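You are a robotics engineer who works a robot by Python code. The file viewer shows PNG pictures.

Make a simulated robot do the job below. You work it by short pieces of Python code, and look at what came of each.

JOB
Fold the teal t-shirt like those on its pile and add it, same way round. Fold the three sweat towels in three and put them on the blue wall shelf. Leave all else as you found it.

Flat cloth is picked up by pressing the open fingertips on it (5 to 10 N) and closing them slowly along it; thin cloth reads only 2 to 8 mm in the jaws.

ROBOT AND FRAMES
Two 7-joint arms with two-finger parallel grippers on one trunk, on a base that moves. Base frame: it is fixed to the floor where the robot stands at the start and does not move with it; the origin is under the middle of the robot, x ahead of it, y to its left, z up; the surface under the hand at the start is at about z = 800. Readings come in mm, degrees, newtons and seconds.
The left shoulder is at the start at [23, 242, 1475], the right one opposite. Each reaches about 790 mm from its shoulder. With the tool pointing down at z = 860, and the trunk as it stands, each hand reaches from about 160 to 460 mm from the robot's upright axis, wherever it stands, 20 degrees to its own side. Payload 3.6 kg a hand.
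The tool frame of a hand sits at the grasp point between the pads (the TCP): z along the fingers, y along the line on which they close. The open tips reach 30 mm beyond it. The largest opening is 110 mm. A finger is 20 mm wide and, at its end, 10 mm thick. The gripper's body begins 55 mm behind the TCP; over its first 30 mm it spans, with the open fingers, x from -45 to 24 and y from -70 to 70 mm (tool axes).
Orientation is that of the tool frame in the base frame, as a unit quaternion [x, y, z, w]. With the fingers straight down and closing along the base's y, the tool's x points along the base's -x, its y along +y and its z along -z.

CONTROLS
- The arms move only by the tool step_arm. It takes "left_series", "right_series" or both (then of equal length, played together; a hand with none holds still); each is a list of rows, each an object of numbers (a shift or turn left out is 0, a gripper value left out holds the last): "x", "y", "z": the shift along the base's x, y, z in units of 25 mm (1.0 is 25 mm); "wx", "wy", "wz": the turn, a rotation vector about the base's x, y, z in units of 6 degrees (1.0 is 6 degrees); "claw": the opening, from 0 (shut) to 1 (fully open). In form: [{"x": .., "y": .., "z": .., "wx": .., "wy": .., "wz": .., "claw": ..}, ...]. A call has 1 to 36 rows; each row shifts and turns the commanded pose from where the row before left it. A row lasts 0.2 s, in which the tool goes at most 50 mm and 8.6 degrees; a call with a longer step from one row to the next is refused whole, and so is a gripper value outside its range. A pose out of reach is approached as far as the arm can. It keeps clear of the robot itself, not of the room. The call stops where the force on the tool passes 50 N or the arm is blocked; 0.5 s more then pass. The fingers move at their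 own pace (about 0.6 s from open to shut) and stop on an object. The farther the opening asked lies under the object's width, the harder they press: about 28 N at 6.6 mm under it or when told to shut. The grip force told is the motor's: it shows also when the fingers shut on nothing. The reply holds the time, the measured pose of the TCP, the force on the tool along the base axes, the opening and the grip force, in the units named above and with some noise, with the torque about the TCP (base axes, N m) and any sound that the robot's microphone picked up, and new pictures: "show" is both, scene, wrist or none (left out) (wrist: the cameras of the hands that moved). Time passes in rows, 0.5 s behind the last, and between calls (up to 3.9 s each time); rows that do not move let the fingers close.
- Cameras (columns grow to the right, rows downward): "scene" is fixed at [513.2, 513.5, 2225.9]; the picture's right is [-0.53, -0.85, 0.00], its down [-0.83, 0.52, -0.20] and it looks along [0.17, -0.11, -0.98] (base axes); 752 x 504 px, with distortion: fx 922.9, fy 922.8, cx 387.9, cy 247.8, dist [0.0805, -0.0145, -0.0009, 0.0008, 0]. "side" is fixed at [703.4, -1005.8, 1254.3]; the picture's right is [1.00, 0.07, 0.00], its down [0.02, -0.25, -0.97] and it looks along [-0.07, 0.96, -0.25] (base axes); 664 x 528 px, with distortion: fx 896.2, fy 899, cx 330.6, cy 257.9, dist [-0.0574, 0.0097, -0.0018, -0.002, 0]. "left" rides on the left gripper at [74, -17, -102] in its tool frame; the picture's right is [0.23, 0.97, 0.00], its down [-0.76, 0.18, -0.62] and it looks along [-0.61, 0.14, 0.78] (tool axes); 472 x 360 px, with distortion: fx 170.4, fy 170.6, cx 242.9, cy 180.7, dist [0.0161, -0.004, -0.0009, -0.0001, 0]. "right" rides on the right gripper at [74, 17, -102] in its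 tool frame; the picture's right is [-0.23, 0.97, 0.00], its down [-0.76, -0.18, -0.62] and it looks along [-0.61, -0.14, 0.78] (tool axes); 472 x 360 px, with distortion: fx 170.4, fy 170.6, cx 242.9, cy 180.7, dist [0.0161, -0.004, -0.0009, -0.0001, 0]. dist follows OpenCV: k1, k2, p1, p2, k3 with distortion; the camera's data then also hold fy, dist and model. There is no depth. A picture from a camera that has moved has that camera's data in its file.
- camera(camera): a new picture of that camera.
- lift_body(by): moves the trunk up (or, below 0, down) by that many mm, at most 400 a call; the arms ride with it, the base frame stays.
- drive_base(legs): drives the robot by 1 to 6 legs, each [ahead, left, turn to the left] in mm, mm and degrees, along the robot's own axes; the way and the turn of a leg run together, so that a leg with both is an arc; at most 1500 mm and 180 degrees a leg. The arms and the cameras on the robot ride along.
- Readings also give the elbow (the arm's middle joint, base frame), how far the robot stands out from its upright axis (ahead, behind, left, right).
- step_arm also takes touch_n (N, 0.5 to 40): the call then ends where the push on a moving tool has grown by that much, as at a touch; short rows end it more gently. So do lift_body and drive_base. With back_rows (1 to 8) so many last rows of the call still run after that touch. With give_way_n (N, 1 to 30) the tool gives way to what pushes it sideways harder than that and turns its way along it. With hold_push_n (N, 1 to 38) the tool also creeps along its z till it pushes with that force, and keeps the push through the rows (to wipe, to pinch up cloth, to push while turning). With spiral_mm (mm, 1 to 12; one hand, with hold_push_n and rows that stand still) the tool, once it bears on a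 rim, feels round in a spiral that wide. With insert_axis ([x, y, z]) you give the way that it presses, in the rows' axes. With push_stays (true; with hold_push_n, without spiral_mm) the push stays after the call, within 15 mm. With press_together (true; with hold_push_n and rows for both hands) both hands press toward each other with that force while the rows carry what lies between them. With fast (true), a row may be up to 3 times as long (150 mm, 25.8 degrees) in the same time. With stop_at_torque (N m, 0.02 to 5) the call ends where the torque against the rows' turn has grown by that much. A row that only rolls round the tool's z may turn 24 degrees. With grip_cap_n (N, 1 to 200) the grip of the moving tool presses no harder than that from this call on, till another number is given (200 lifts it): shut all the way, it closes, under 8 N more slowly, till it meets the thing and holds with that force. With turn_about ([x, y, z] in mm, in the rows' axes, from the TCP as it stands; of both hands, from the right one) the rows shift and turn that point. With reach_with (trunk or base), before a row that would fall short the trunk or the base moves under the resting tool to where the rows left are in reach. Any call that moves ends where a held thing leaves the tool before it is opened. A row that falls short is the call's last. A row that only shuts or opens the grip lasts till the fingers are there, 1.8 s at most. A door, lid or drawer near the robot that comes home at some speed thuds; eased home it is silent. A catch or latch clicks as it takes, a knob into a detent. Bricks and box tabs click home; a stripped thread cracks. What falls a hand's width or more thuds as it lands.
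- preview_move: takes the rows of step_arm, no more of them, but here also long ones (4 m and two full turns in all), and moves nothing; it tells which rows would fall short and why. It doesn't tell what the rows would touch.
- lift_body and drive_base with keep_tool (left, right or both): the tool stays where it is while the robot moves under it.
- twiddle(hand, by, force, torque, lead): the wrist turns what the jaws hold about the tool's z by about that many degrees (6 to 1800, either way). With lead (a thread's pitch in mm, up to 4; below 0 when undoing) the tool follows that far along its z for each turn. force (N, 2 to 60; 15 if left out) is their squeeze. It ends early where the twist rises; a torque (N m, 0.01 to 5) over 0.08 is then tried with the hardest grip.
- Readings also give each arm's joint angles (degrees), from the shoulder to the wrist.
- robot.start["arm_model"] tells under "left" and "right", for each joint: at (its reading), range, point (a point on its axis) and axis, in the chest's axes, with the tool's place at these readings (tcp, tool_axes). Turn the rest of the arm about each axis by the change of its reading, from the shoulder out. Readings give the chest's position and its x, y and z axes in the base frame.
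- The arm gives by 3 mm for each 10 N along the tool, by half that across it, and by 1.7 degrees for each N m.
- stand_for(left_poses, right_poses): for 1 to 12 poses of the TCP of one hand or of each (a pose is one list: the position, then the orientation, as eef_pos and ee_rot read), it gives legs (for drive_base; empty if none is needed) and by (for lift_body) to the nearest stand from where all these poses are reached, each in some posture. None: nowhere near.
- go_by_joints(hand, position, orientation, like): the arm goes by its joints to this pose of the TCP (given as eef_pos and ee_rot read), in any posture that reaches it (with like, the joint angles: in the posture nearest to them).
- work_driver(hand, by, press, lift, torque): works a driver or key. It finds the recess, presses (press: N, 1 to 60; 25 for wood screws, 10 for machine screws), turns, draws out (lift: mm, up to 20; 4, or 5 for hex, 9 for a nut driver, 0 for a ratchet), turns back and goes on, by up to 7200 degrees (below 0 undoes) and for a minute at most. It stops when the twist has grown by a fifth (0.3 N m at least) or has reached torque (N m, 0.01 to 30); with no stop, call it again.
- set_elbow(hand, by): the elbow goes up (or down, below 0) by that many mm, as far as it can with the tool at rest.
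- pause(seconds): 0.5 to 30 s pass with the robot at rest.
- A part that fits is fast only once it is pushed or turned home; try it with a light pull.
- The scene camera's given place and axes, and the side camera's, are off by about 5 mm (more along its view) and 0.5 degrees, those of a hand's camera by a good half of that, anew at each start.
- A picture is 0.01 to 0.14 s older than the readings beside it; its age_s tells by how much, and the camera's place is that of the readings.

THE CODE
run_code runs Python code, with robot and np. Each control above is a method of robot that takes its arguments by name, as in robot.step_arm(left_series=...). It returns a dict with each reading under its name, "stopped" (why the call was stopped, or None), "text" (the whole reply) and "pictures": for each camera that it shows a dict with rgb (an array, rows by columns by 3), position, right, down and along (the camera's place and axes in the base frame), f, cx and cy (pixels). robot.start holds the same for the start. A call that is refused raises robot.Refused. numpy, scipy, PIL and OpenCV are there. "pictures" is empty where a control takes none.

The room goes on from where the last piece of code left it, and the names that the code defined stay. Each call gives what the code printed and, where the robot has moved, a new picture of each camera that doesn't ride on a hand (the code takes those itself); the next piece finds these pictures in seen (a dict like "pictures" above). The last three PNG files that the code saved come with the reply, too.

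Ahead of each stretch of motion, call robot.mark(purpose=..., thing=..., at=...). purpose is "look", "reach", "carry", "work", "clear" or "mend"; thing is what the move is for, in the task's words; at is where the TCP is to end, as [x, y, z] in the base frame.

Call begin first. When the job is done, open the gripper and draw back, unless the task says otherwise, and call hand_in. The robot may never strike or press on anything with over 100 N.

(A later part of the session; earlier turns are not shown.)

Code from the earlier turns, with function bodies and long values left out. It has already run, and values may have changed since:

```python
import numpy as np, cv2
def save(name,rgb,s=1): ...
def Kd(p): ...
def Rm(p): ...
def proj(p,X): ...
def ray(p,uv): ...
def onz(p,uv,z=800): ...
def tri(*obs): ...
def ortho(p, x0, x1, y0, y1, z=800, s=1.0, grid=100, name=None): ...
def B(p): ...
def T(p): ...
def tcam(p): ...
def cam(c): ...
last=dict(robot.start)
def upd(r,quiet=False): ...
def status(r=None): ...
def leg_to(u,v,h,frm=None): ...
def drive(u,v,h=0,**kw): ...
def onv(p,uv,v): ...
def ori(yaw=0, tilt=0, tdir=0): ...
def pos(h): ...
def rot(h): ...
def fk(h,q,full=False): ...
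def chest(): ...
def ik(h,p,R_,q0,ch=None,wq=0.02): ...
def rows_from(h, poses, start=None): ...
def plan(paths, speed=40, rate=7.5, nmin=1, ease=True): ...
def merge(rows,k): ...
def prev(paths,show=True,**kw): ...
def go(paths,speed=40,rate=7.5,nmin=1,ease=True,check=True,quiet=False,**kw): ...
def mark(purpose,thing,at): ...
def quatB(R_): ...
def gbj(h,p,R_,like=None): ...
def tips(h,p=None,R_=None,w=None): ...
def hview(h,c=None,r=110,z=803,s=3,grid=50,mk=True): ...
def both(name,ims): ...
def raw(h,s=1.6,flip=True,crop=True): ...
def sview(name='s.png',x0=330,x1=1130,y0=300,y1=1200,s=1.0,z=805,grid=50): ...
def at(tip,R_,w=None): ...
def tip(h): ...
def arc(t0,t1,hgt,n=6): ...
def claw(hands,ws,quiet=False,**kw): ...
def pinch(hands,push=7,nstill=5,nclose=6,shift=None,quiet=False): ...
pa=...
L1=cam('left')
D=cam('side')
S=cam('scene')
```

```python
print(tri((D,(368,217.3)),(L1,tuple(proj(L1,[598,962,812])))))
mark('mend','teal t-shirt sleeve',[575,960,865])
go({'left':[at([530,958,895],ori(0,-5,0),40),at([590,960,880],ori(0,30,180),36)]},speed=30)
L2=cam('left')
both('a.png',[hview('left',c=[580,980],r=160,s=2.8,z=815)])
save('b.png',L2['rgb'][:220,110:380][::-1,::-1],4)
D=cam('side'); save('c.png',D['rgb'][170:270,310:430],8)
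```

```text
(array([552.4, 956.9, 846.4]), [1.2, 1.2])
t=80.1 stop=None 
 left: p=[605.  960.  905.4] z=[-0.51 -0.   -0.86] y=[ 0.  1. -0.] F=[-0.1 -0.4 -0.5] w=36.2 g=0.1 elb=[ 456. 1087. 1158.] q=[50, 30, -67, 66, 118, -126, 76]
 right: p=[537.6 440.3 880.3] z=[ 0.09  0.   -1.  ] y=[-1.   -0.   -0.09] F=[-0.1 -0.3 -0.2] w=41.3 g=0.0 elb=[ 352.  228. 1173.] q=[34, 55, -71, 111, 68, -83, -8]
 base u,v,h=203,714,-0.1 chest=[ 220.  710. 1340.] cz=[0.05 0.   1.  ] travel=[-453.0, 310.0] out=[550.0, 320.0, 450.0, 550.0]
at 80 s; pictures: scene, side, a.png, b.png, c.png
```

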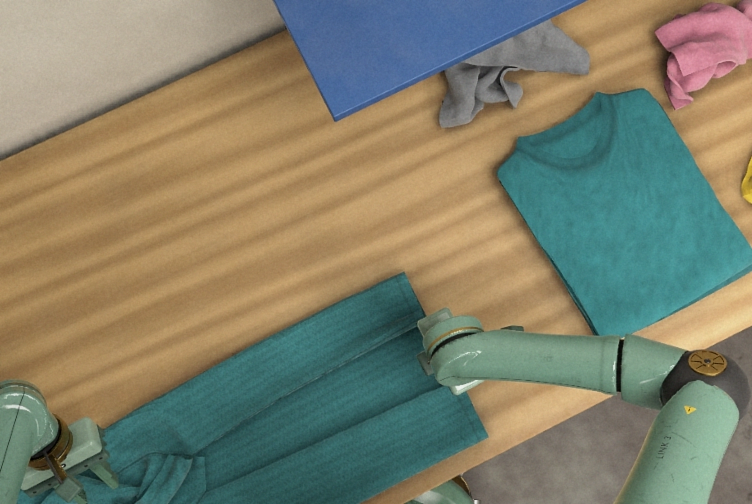

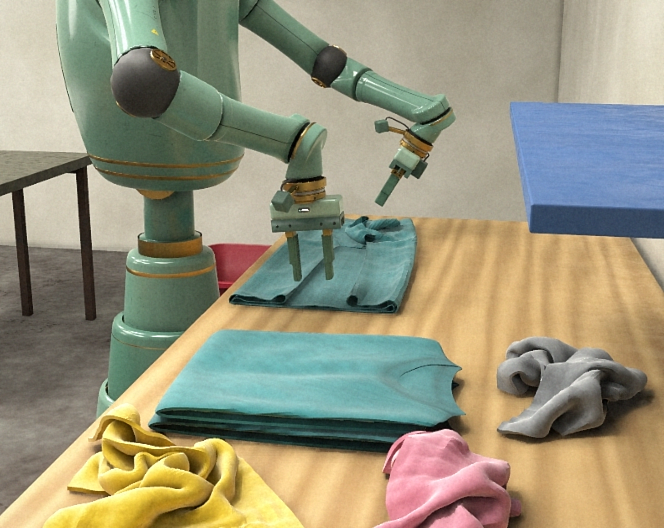

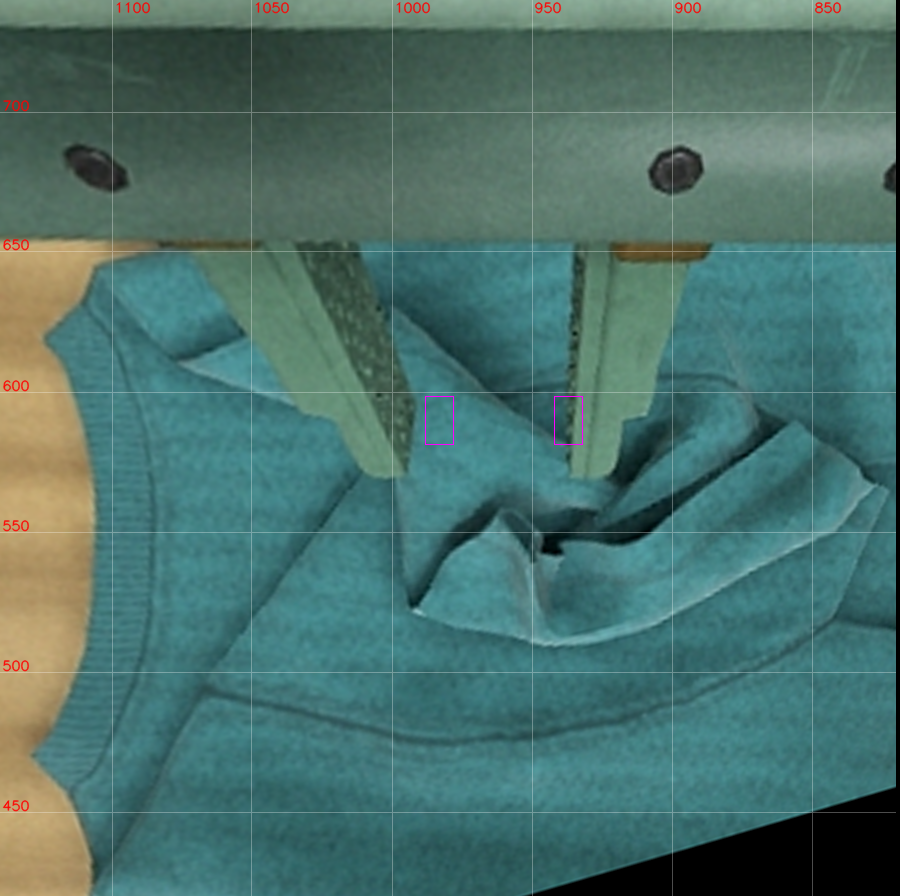

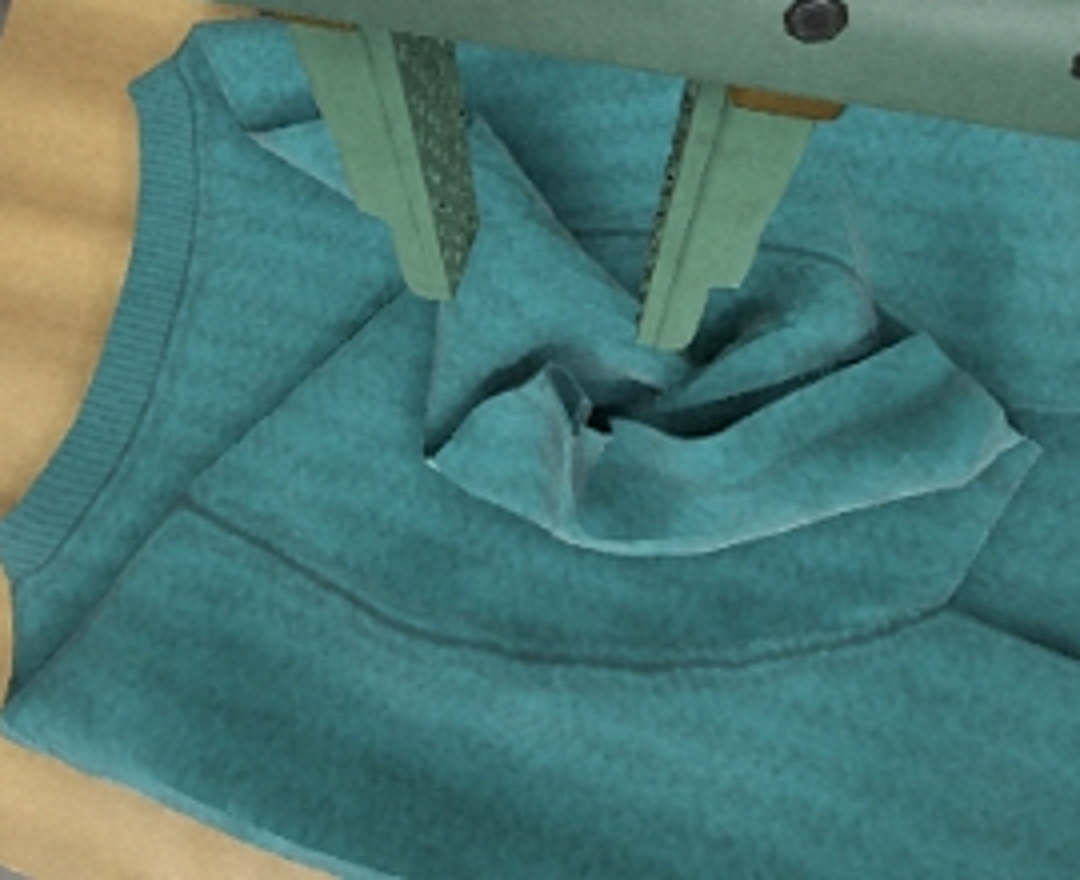

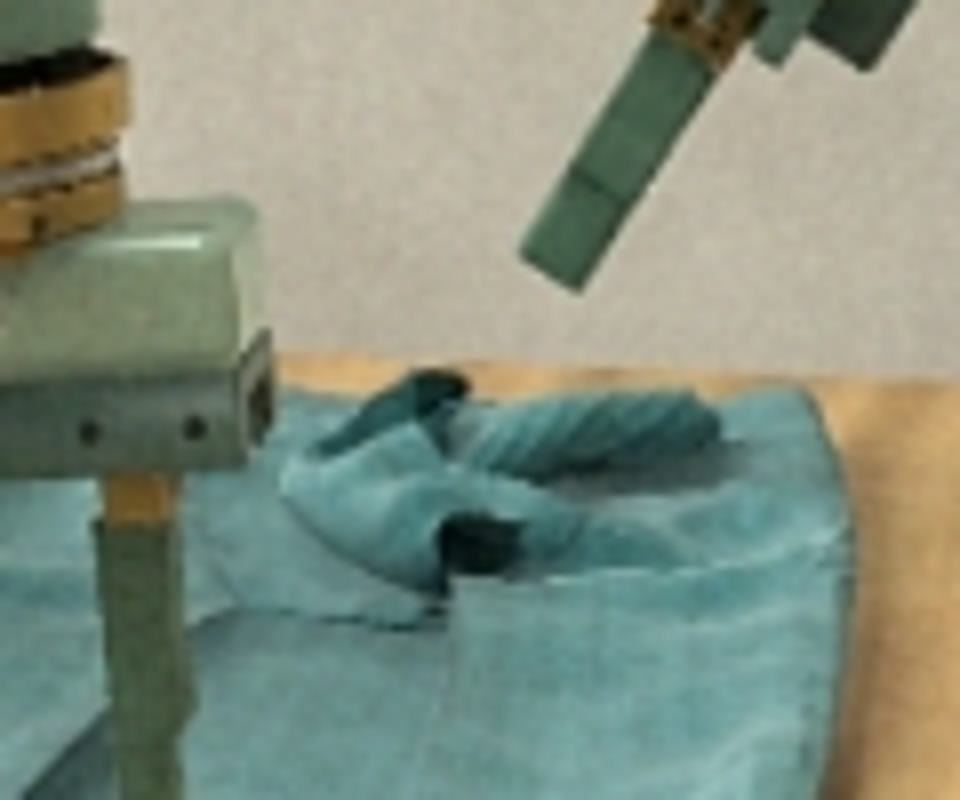

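```python
go({'left':[at([543,957,832],ori(0,35,180),32)]},speed=20,quiet=True)
claw(['left'],[20,9,0,0])
a=raw('left')
if last['left_grip_width']>1.0:
    mark('mend','teal t-shirt sleeve',[685,956,1050])
    go({'left':[at([585,957,890],ori(0,25,180)),at([650,956,975],ori(0,8,180)),at([690,956,1018],ori(0,5,0))]},speed=24)
both('b.png',[a,raw('left')])
sview(x0=300,x1=800,s=1.4)
D=cam('side'); save('c.png',D['rgb'][90:320,280:480],4)
```

```text
t=83.2 stop=None 
 left: p=[561.2 956.9 856.9] z=[-0.57  0.   -0.82] y=[0. 1. 0.] F=[-0.1 -0.1 -0.3] w=3.8 g=17.6 elb=[ 438. 1081. 1133.] q=[44, 29, -68, 64, 114, -122, 73]
 right: p=[537.7 440.2 880.2] z=[ 0.09  0.   -1.  ] y=[-1.   -0.   -0.09] F=[ 0.  -0.1 -0.1] w=41.3 g=0.0 elb=[ 352.  228. 1173.] q=[34, 55, -71, 111, 68, -83, -8]
 base u,v,h=203,714,-0.2 chest=[ 220.  710. 1340.] cz=[0.05 0.   1.  ] travel=[-453.0, 310.0] out=[520.0, 320.0, 450.0, 550.0]
t=86.0 stop=None 
 left: p=[ 687.   956.  1047.8] z=[ 0.08 -0.   -1.  ] y=[-0.  1. -0.] F=[-0.4 -0.4 -0.4] w=3.8 g=17.3 elb=[ 451. 1142. 1207.] q=[57, 42, -58, 97, 101, -117, 84]
 right: p=[537.7 440.2 880.2] z=[ 0.09  0.   -1.  ] y=[-1.   -0.   -0.09] F=[-0.1 -0.2 -0.3] w=41.3 g=0.0 elb=[ 352.  228. 1173.] q=[34, 55, -71, 111, 68, -83, -8]
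 base u,v,h=203,714,-0.1 chest=[ 220.  710. 1340.] cz=[0.05 0.   1.  ] travel=[-453.0, 310.0] out=[520.0, 320.0, 510.0, 550.0]
at 87 s; pictures: scene, side, b.png, s.png, c.png
```

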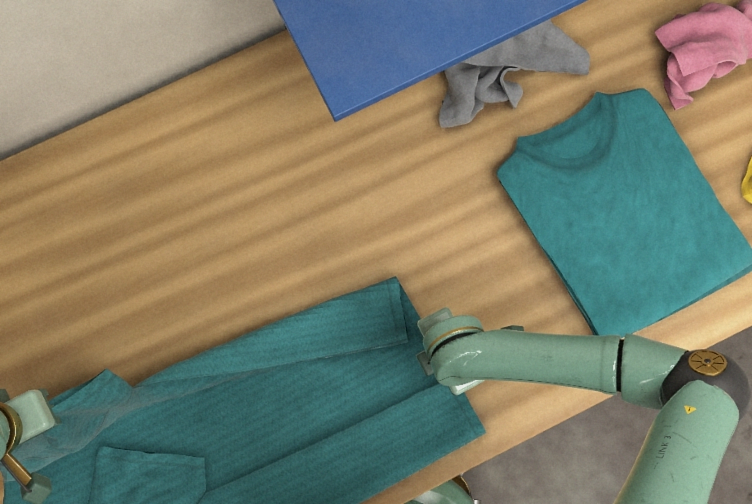

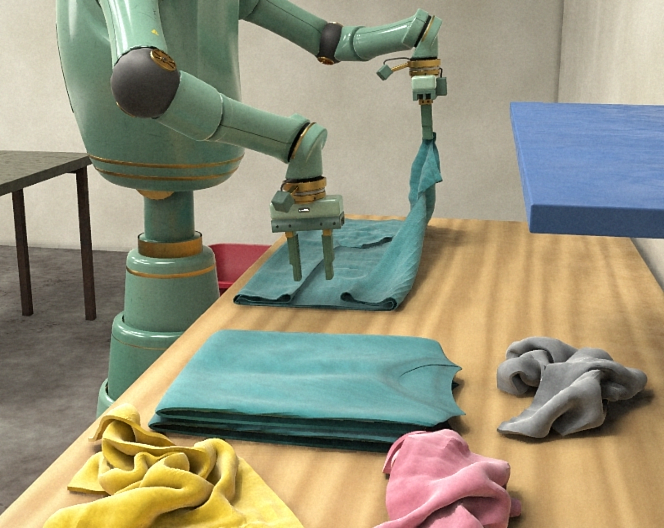

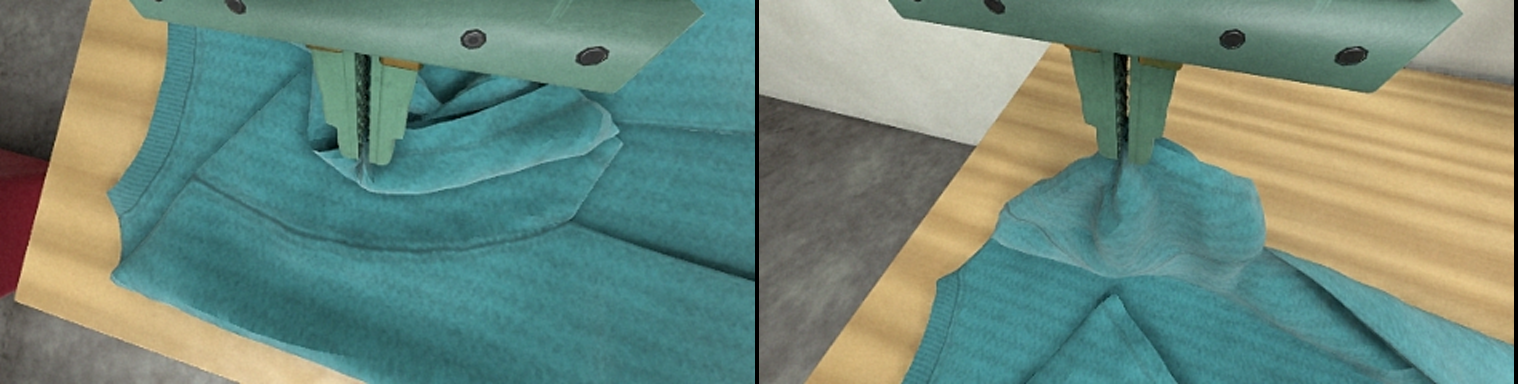

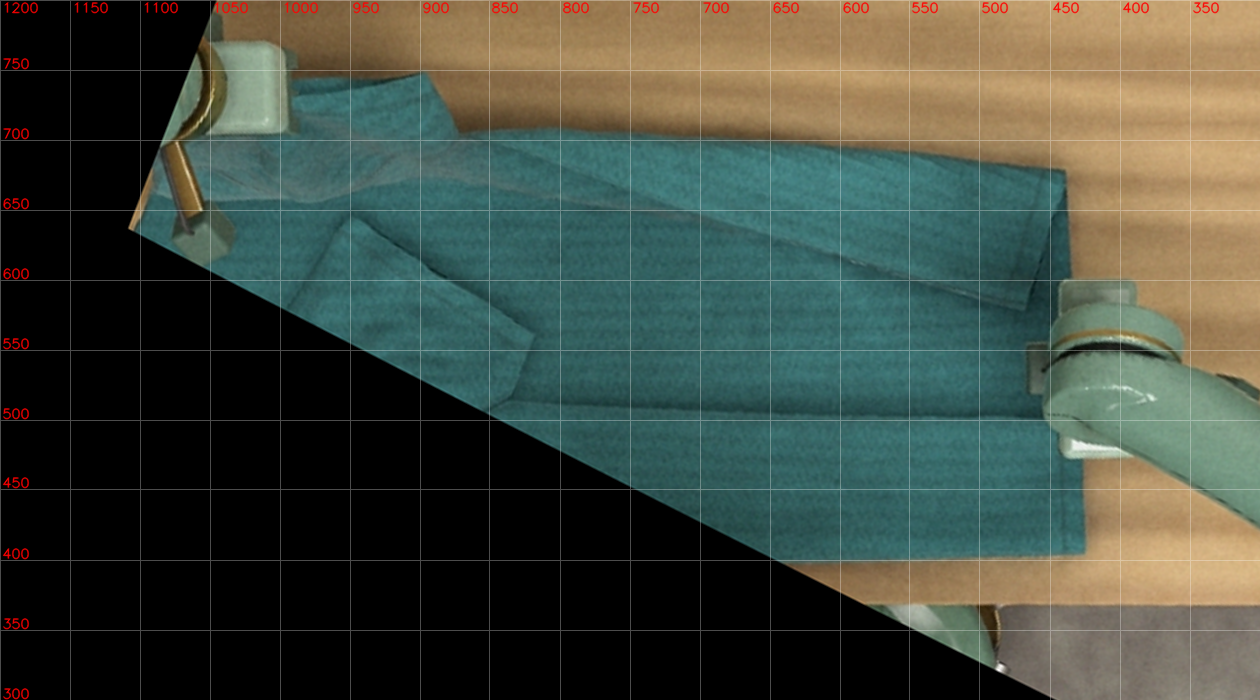

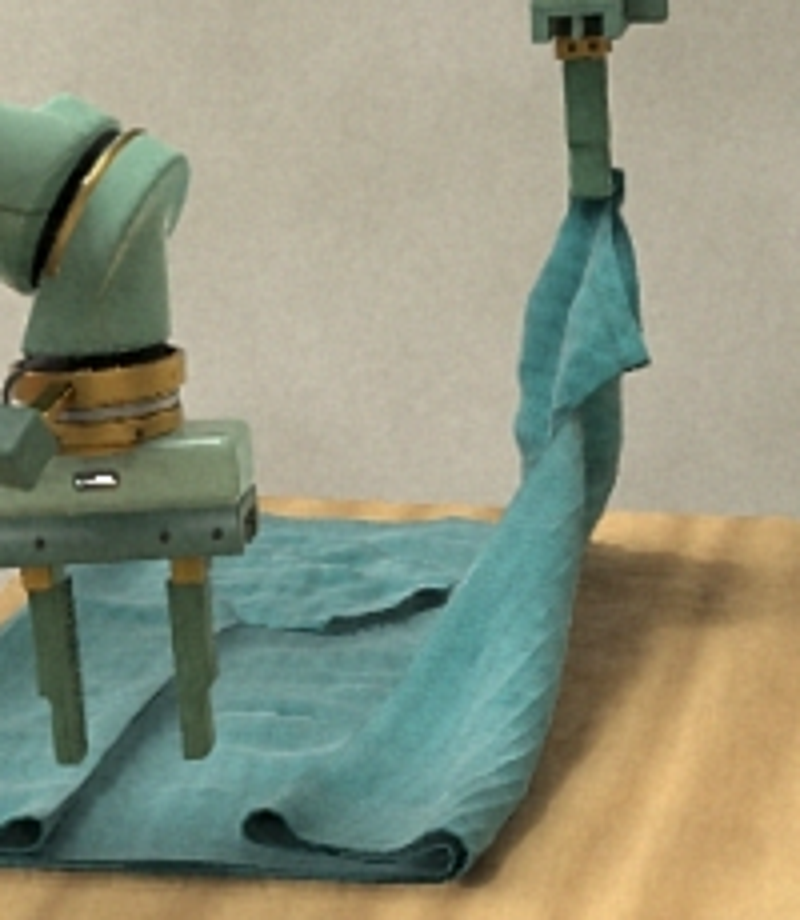

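```python
mark('mend','teal t-shirt sleeve',[465,956,855])
pa=[]
for a,t in ((25,18),(48,34),(68,48),(81,52)):
    a_=np.radians(a); pa.append(at([684-200*np.sin(a_),958,808+204*np.cos(a_)],ori(0,t,0)))
go({'left':pa},speed=26)
sview(x0=300,x1=800,s=1.4)
both('b.png',[raw('left')])
```

```text
t=89.8 stop=None 
 left: p=[461.9 957.9 858.1] z=[ 0.79  0.   -0.62] y=[0. 1. 0.] F=[-0.8  0.   0.5] w=3.5 g=17.4 elb=[ 238. 1189. 1133.] q=[0, 54, -73, 116, -27, -72, 124]
 right: p=[537.6 440.2 880.5] z=[ 0.09  0.   -1.  ] y=[-1.   -0.   -0.09] F=[-0.1 -0.2 -0.3] w=41.3 g=0.1 elb=[ 352.  228. 1173.] q=[34, 55, -71, 111, 68, -83, -8]
 base u,v,h=203,714,-0.1 chest=[ 220.  710. 1339.] cz=[0.05 0.   1.  ] travel=[-453.0, 310.0] out=[390.0, 320.0, 550.0, 550.0]
at 90 s; pictures: scene, side, s.png, b.png
```

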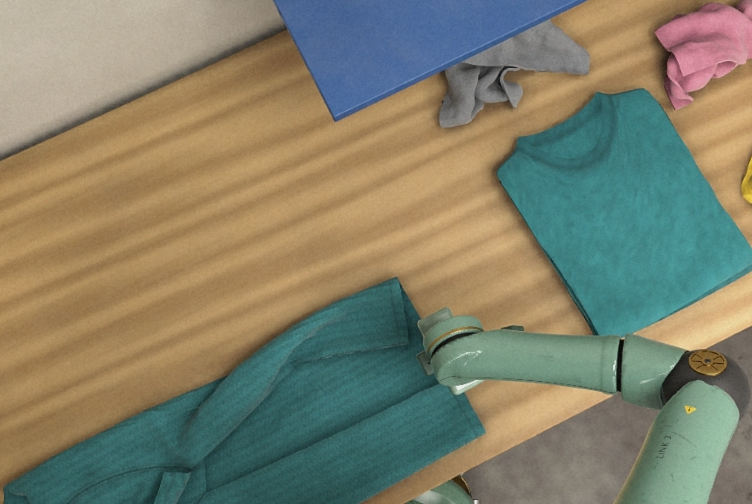

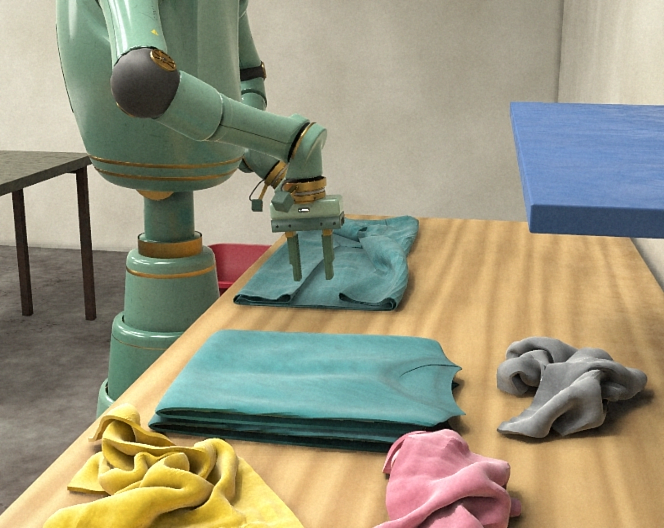

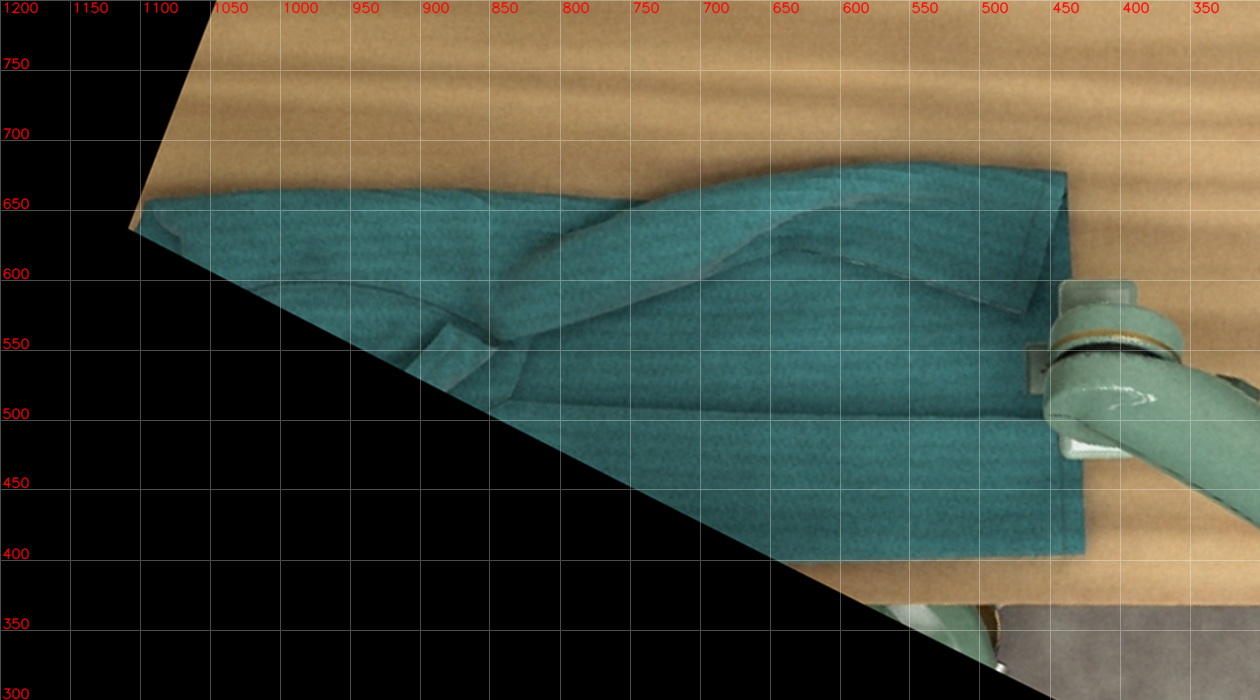

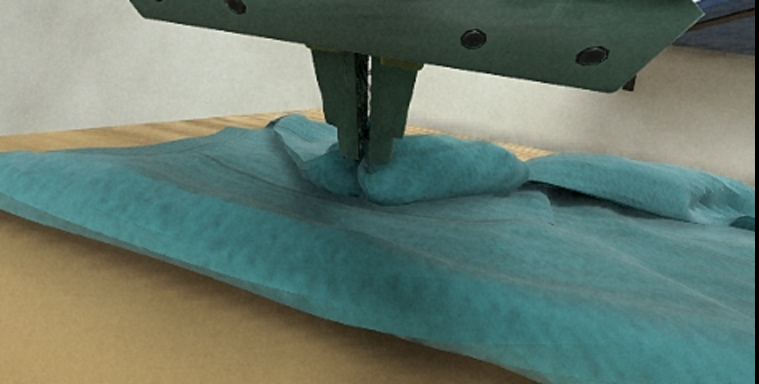

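```python
R1=cam('right')
both('a.png',[hview('right',c=[570,490],r=130,s=3,z=812)])
save('b.png',raw('right',3))
D=cam('side'); save('c.png',D['rgb'][200:320,300:430],7)
```

```text
at 90 s; pictures: a.png, b.png, c.png
```

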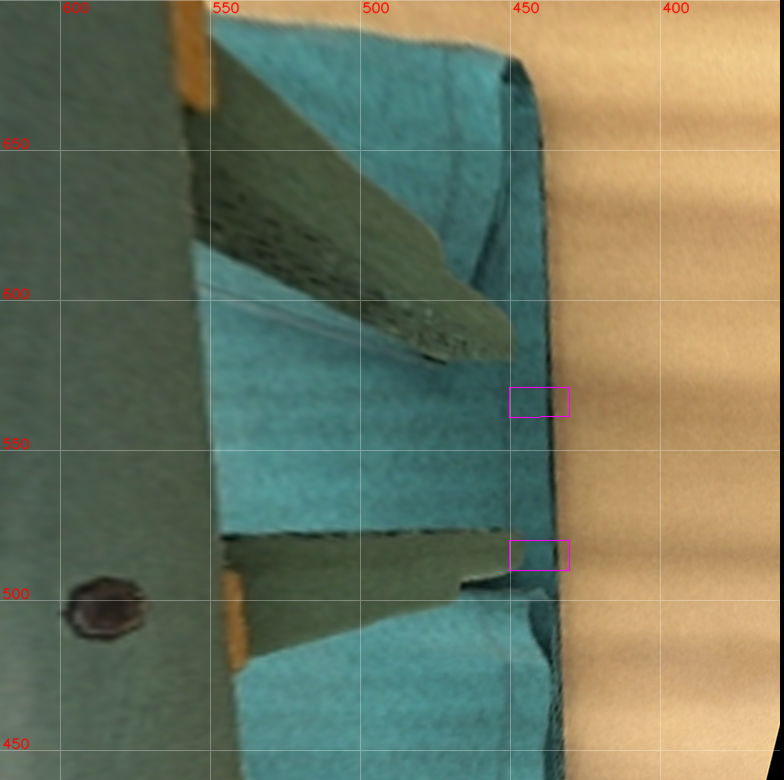

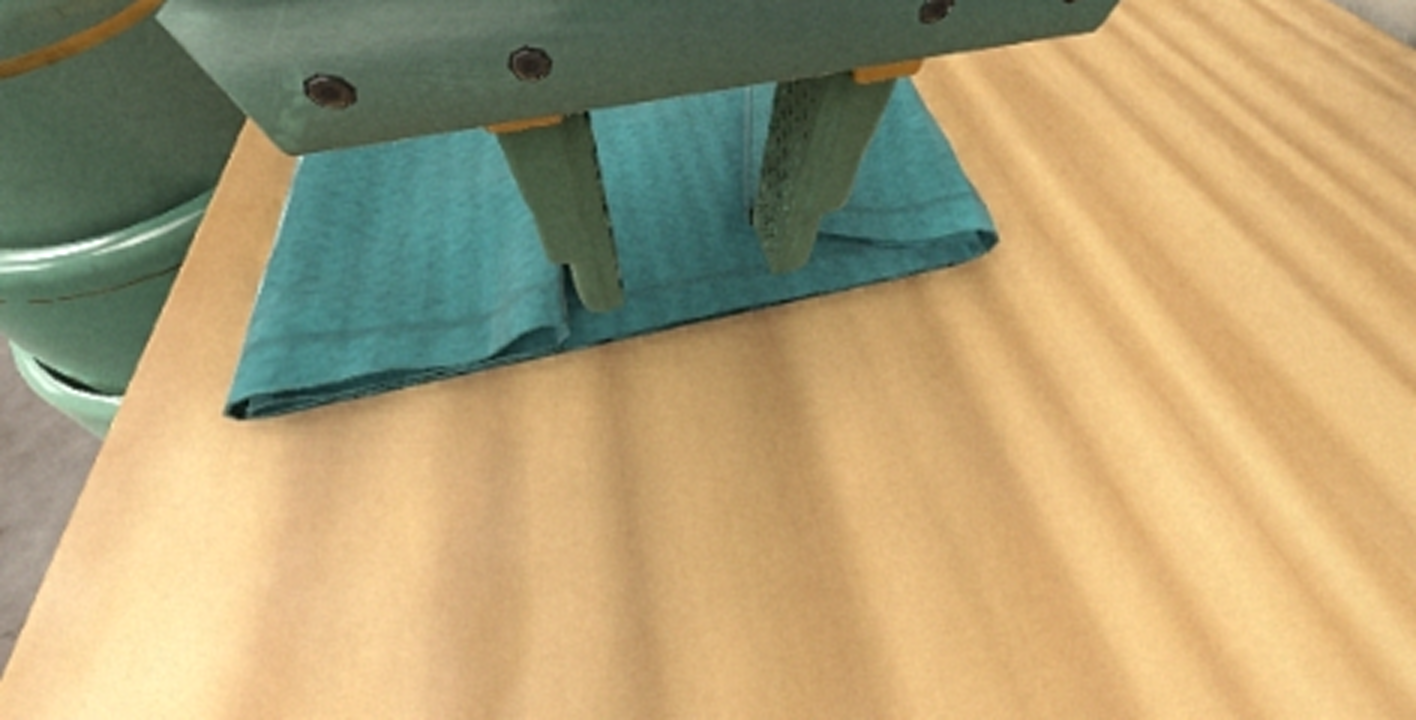

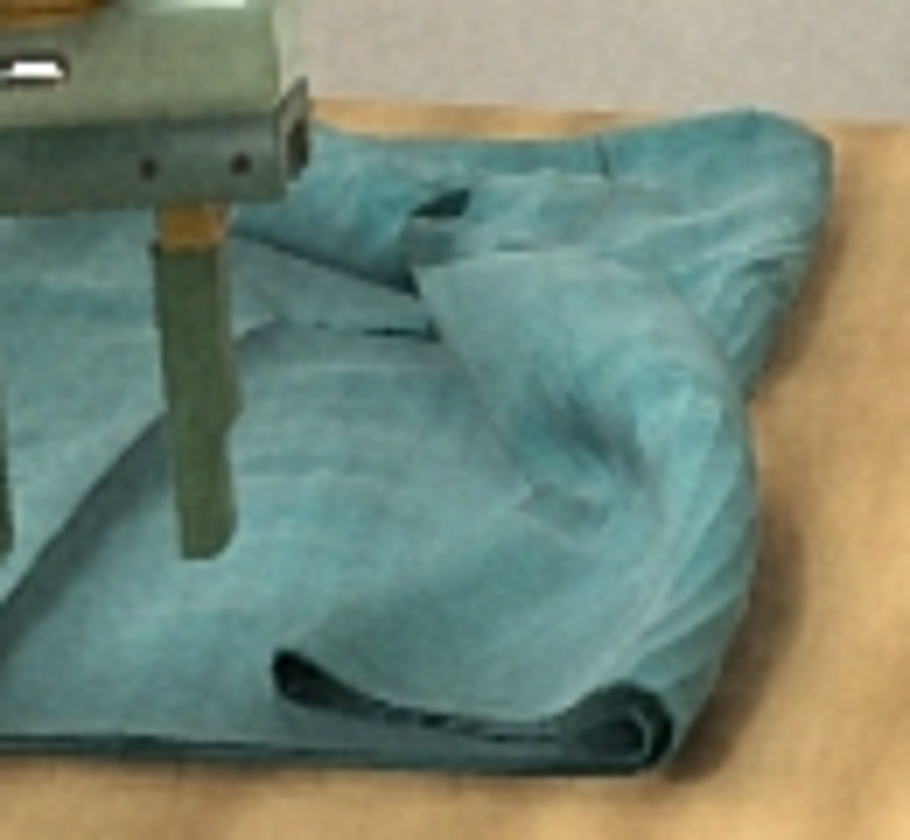

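```python
mark('mend','teal t-shirt hem corner',[585,446,850])
go({'right':[at([585,478,832],ori(90),36),at([590,486,807.5],ori(90),36)]},speed=20,quiet=True)
claw(['right'],[24,10,0,0])
a=raw('right')
if last['right_grip_width']>1.0:
    go({'right':[at([590,478,826],ori(90)),at([584,446,822],ori(90))]},speed=14)
both('b.png',[a,raw('right')])
sview(x0=300,x1=800,s=1.4)
```

```text
t=102.6 stop=None 
 left: p=[462.3 957.9 858.4] z=[ 0.79  0.   -0.62] y=[-0.    1.    0.01] F=[-0.4  0.1  0.7] w=3.5 g=17.6 elb=[ 238. 1189. 1134.] q=[0, 54, -73, 116, -26, -72, 124]
 right: p=[589.2 486.7 837.2] z=[-0. -0. -1.] y=[-1.    0.01  0.  ] F=[ 0.  -0.3  0.2] w=2.4 g=12.4 elb=[ 402.  295. 1134.] q=[39, 39, -72, 89, 74, -86, -14]
 base u,v,h=203,714,-0.2 chest=[ 220.  710. 1339.] cz=[0.05 0.   1.  ] travel=[-453.0, 310.0] out=[440.0, 320.0, 550.0, 490.0]
t=104.1 stop=None 
 left: p=[462.4 958.  858.4] z=[ 0.79  0.   -0.62] y=[-0.    1.    0.01] F=[-0.4  0.2  0.8] w=3.5 g=17.3 elb=[ 238. 1189. 1134.] q=[0, 54, -73, 116, -26, -72, 124]
 right: p=[584.9 445.7 852.1] z=[ 0.  0. -1.] y=[-1. -0. -0.] F=[ 0.1  0.2 -0.1] w=2.4 g=13.1 elb=[ 387.  264. 1152.] q=[38, 46, -71, 93, 76, -84, -18]
 base u,v,h=203,714,-0.1 chest=[ 220.  710. 1339.] cz=[0.05 0.   1.  ] travel=[-453.0, 310.0] out=[440.0, 320.0, 550.0, 520.0]
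at 104 s; pictures: scene, side, b.png, s.png
```

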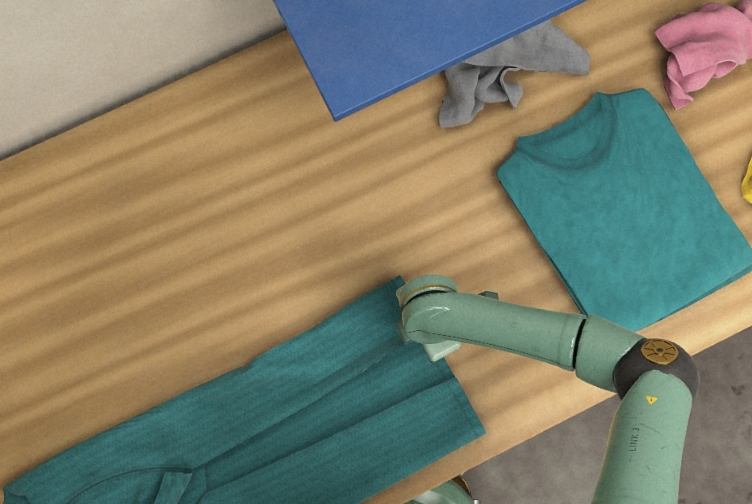

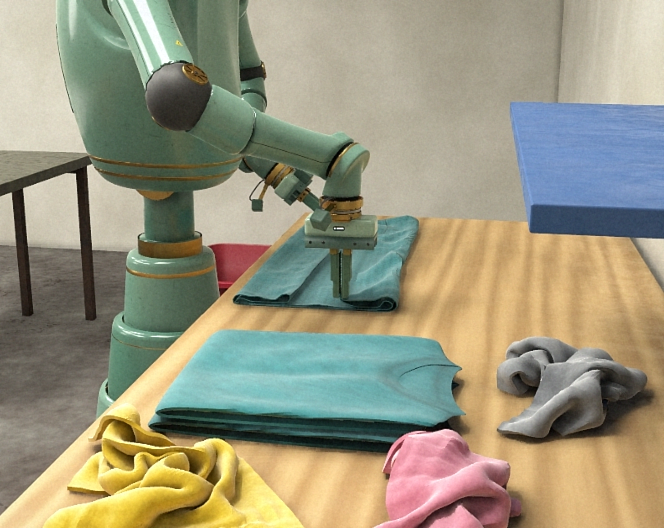

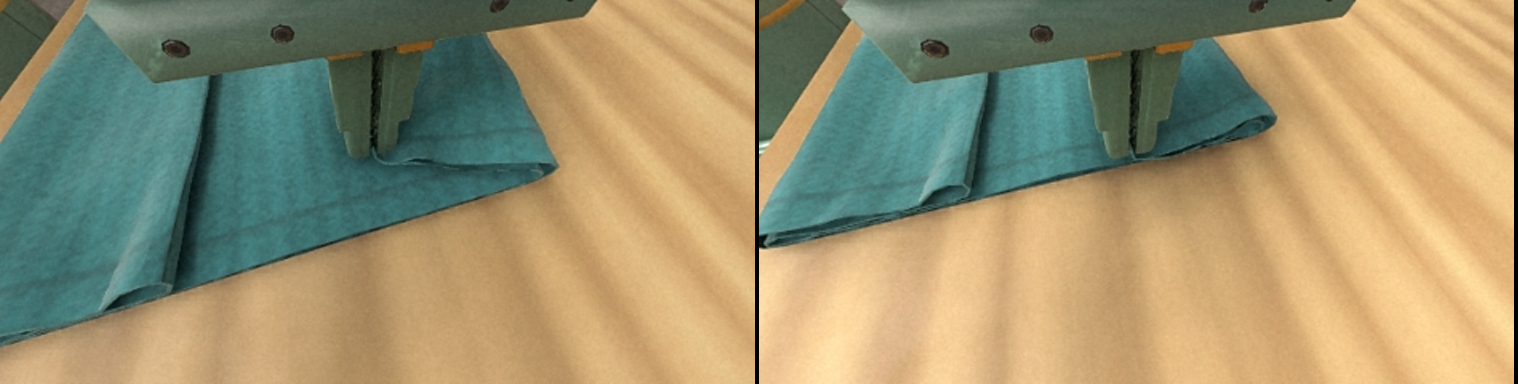

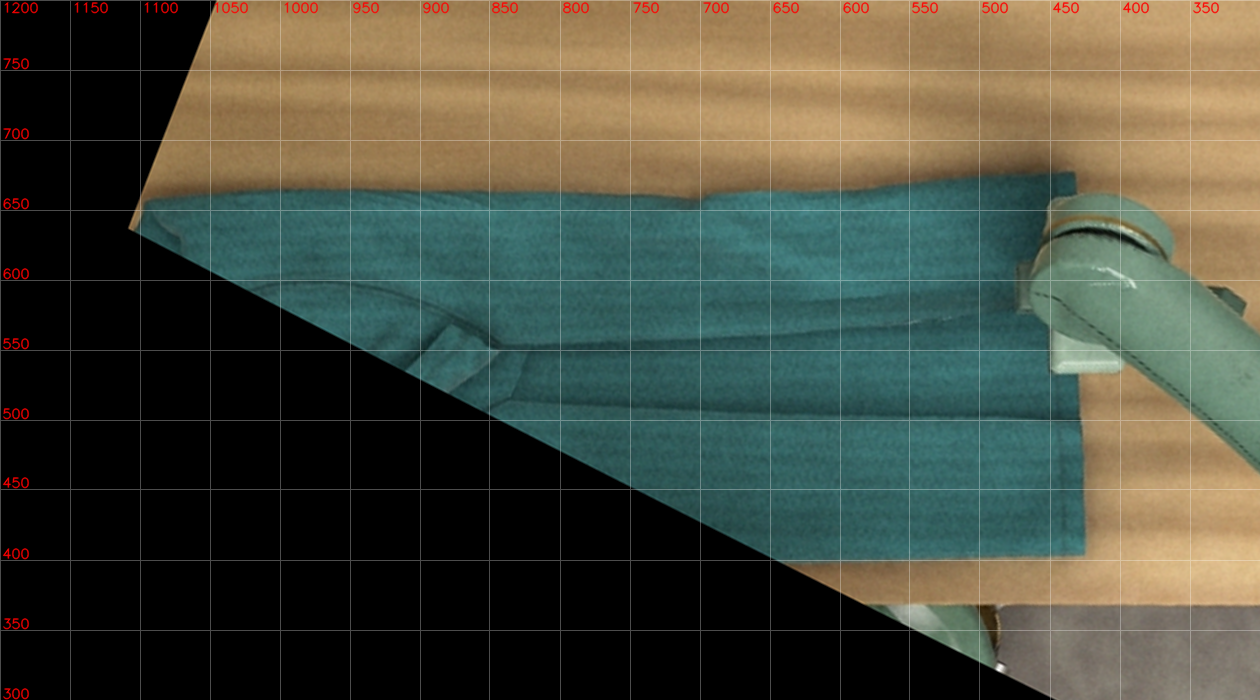

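```python
mark('clear','teal t-shirt',[440,960,900])
go({'left':[at([480,958,836],ori(0,52,0),26),at([452,958,836],ori(0,42,0),50),at([440,965,880],ori(0,20,0),50)],
    'right':[at([581,446,819],ori(90),22),at([562,444,822],ori(90),40),at([550,432,850],ori(90),44)]},speed=18,rate=6)
sview(x0=300,x1=800,s=1.4)
both('a.png',[hview('left',c=[540,980],r=190,s=2.2,z=812),raw('right')])
D=cam('side'); save('c.png',D['rgb'][200:320,220:430],6)
```

```text
t=106.2 stop=None 
 left: p=[429.6 964.4 909.1] z=[ 0.35 -0.   -0.94] y=[-0.  1. -0.] F=[-0.3 -0.2  0.4] w=50.2 g=0.1 elb=[ 269. 1221. 1182.] q=[9, 64, -68, 136, 31, -84, 103]
 right: p=[549.8 432.  880.2] z=[-0.01 -0.   -1.  ] y=[-1.    0.    0.01] F=[-0.2 -0.2 -0.1] w=43.5 g=0.0 elb=[ 366.  235. 1173.] q=[37, 53, -71, 105, 78, -87, -13]
 base u,v,h=203,714,-0.1 chest=[ 220.  710. 1340.] cz=[0.05 0.   1.  ] travel=[-453.0, 310.0] out=[400.0, 320.0, 580.0, 550.0]
at 106 s; pictures: scene, side, s.png, a.png, c.png
```

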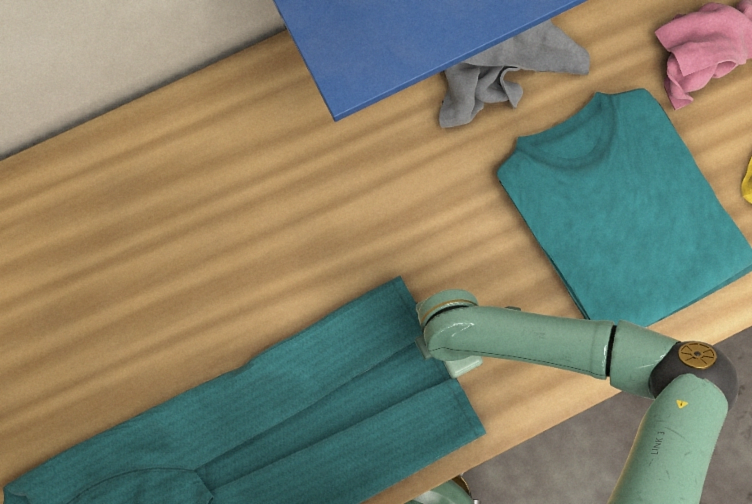

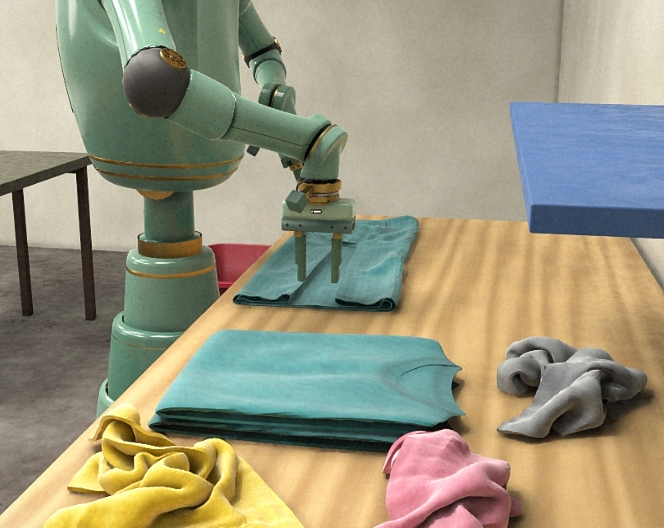

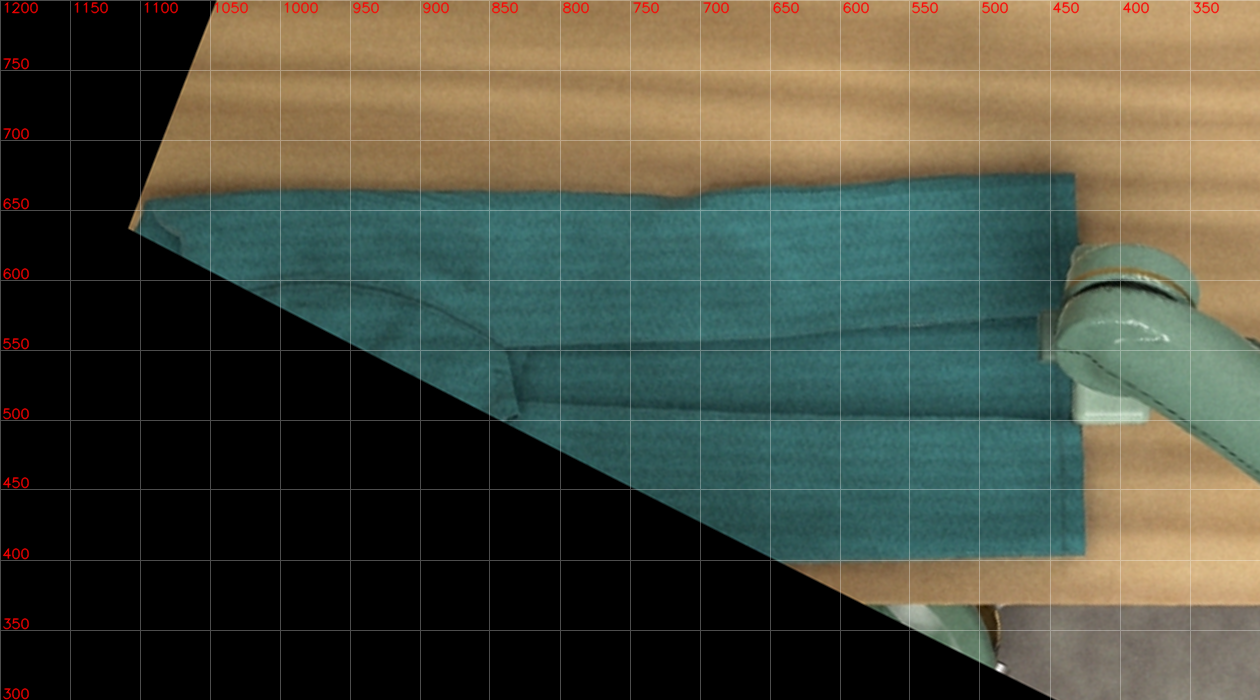

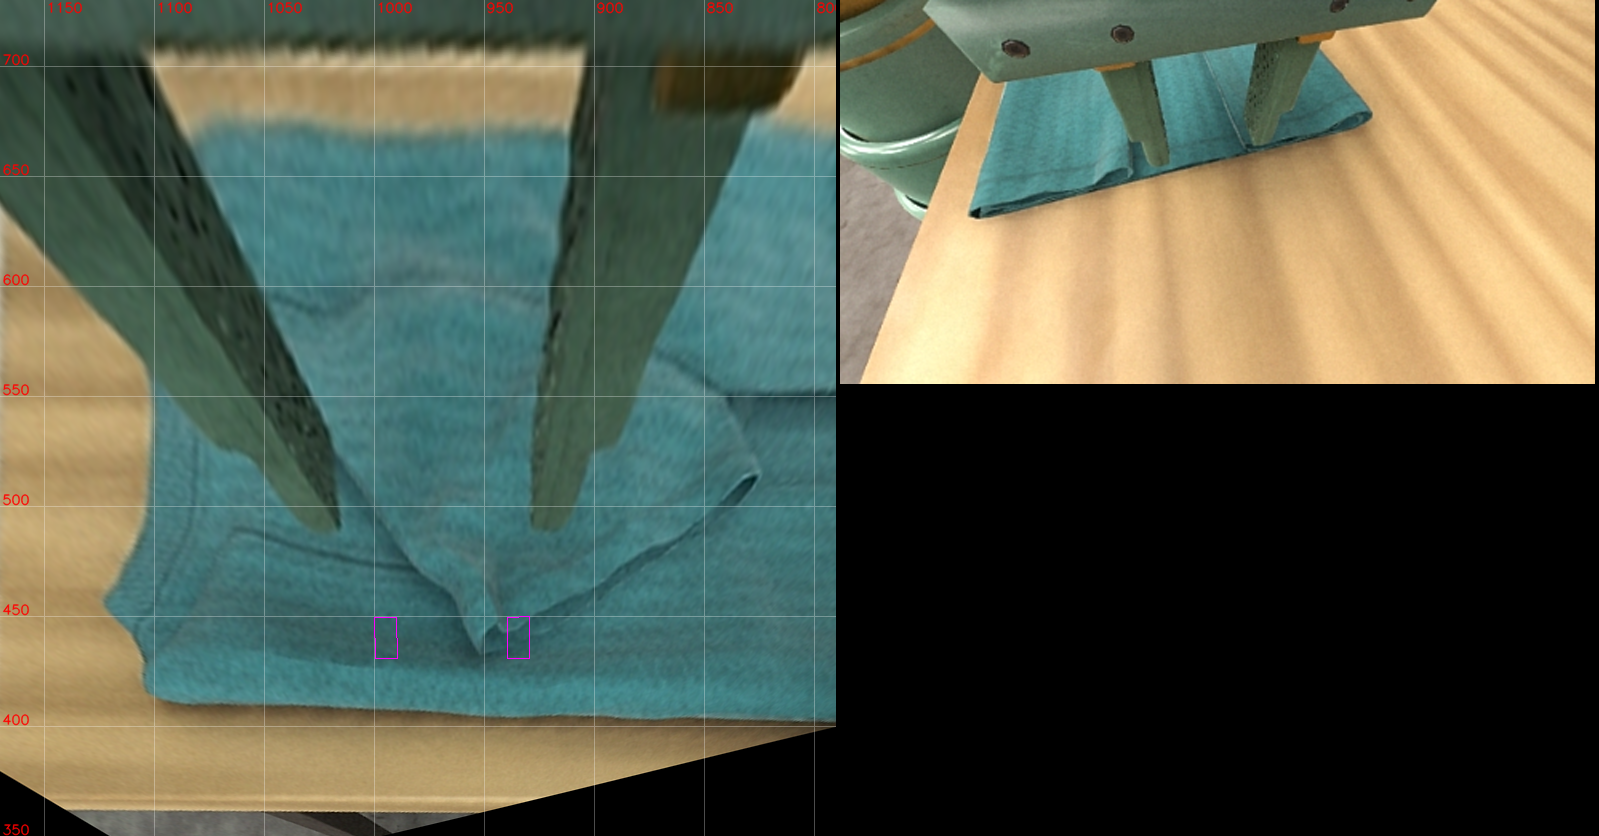

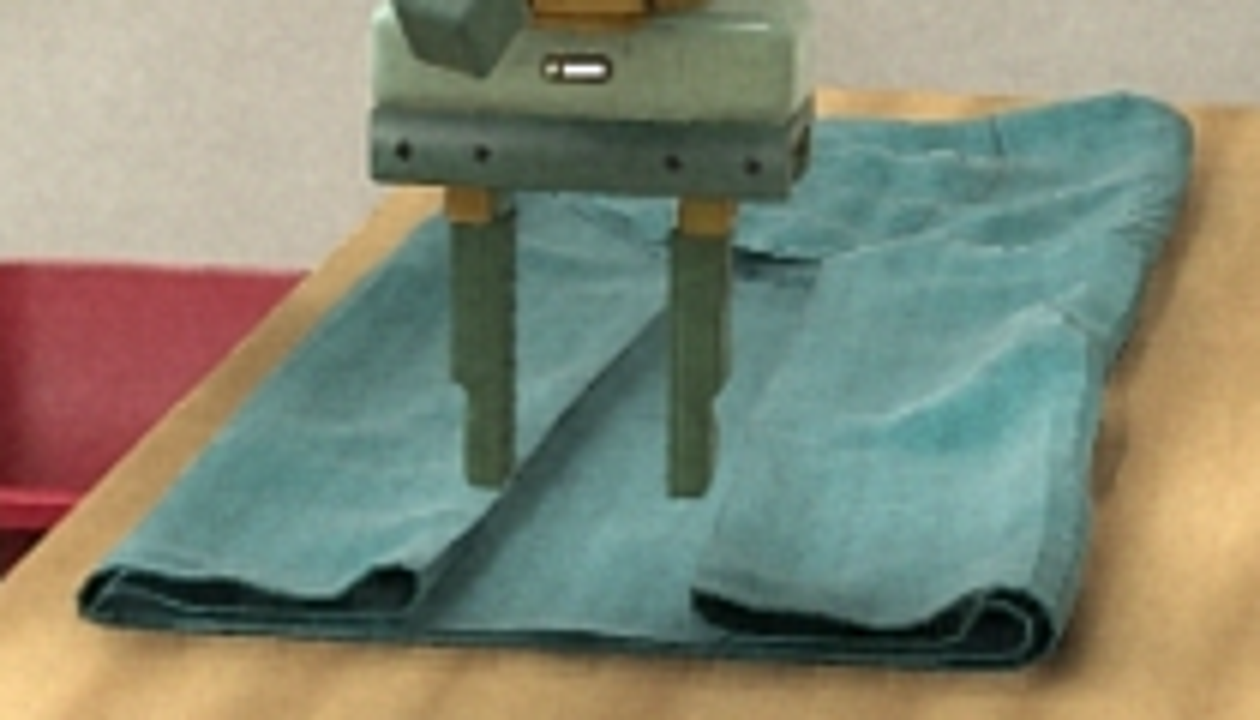

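```python
mark('reach','teal t-shirt hem',[540,452,840])
pa={'left':[at([560,900,930],ori(0,8,0),48),at([715,722,965],ori(0),44)],'right':[at([560,540,920],ori(55),44),at([530,716,965],ori(0),44)]}
prev(pa)
go(pa,speed=42)
upd(robot.lift_body(by=-100))
drive(115,452,0)
both('a.png',[hview('left',c=[600,470],r=130,s=2.6,z=808),hview('right',c=[470,470],r=130,s=2.6,z=808)])
```

```text
preview N=13 k=1: every row is in reach
t=109.3 stop=None 
 left: p=[715.1 723.1 994.2] z=[-0. -0. -1.] y=[ 0.  1. -0.] F=[ 0.2  0.2 -0.4] w=44.3 g=0.1 elb=[ 512.  929. 1185.] q=[61, 1, -62, 60, 88, -115, 88]
 right: p=[530.7 715.5 994.8] z=[-0.   -0.01 -1.  ] y=[-0.    1.   -0.01] F=[-0.1 -0.3  0.1] w=43.5 g=0.0 elb=[ 501.  429. 1170.] q=[59, 13, -84, 105, 98, -119, 129]
 base u,v,h=203,714,-0.1 chest=[ 221.  710. 1340.] cz=[0.05 0.   1.  ] travel=[-453.0, 310.0] out=[570.0, 320.0, 310.0, 330.0]
t=111.1 stop=None 
 left: p=[714.7 723.  895.1] z=[-0. -0. -1.] y=[ 0.  1. -0.] F=[-0.1 -0.2 -0.3] w=44.3 g=0.0 elb=[ 524.  941. 1069.] q=[61, 2, -61, 68, 88, -120, 94]
 right: p=[530.1 715.2 895.7] z=[-0. -0. -1.] y=[-0.  1. -0.] F=[-0.1 -0.4  0.2] w=43.5 g=0.0 elb=[ 562.  438. 1159.] q=[83, 11, -106, 109, 99, -92, 129]
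 base u,v,h=203,714,-0.2 chest=[ 240.  710. 1240.] cz=[ 0.1  -0.    0.99] travel=[-353.0, 410.0] out=[570.0, 320.0, 310.0, 330.0]
t=113.7 stop=None 
 left: p=[630.1 459.3 894. ] z=[-0. -0. -1.] y=[-0.  1. -0.] F=[ 0.  -0.2  0. ] w=44.3 g=0.0 elb=[ 438.  676. 1069.] q=[61, 2, -61, 67, 88, -120, 93]
 right: p=[444.8 451.2 894.6] z=[ 0. -0. -1.] y=[-0.01  1.   -0.  ] F=[-0.1 -0.4  0.1] w=43.5 g=0.0 elb=[ 478.  175. 1158.] q=[83, 11, -106, 109, 99, -92, 130]
 base u,v,h=118,446,0.5 chest=[ 156.  445. 1240.] cz=[0.1  0.   0.99] travel=[-354.0, 410.0] out=[570.0, 320.0, 310.0, 330.0]
at 114 s; pictures: scene, side, a.png
```

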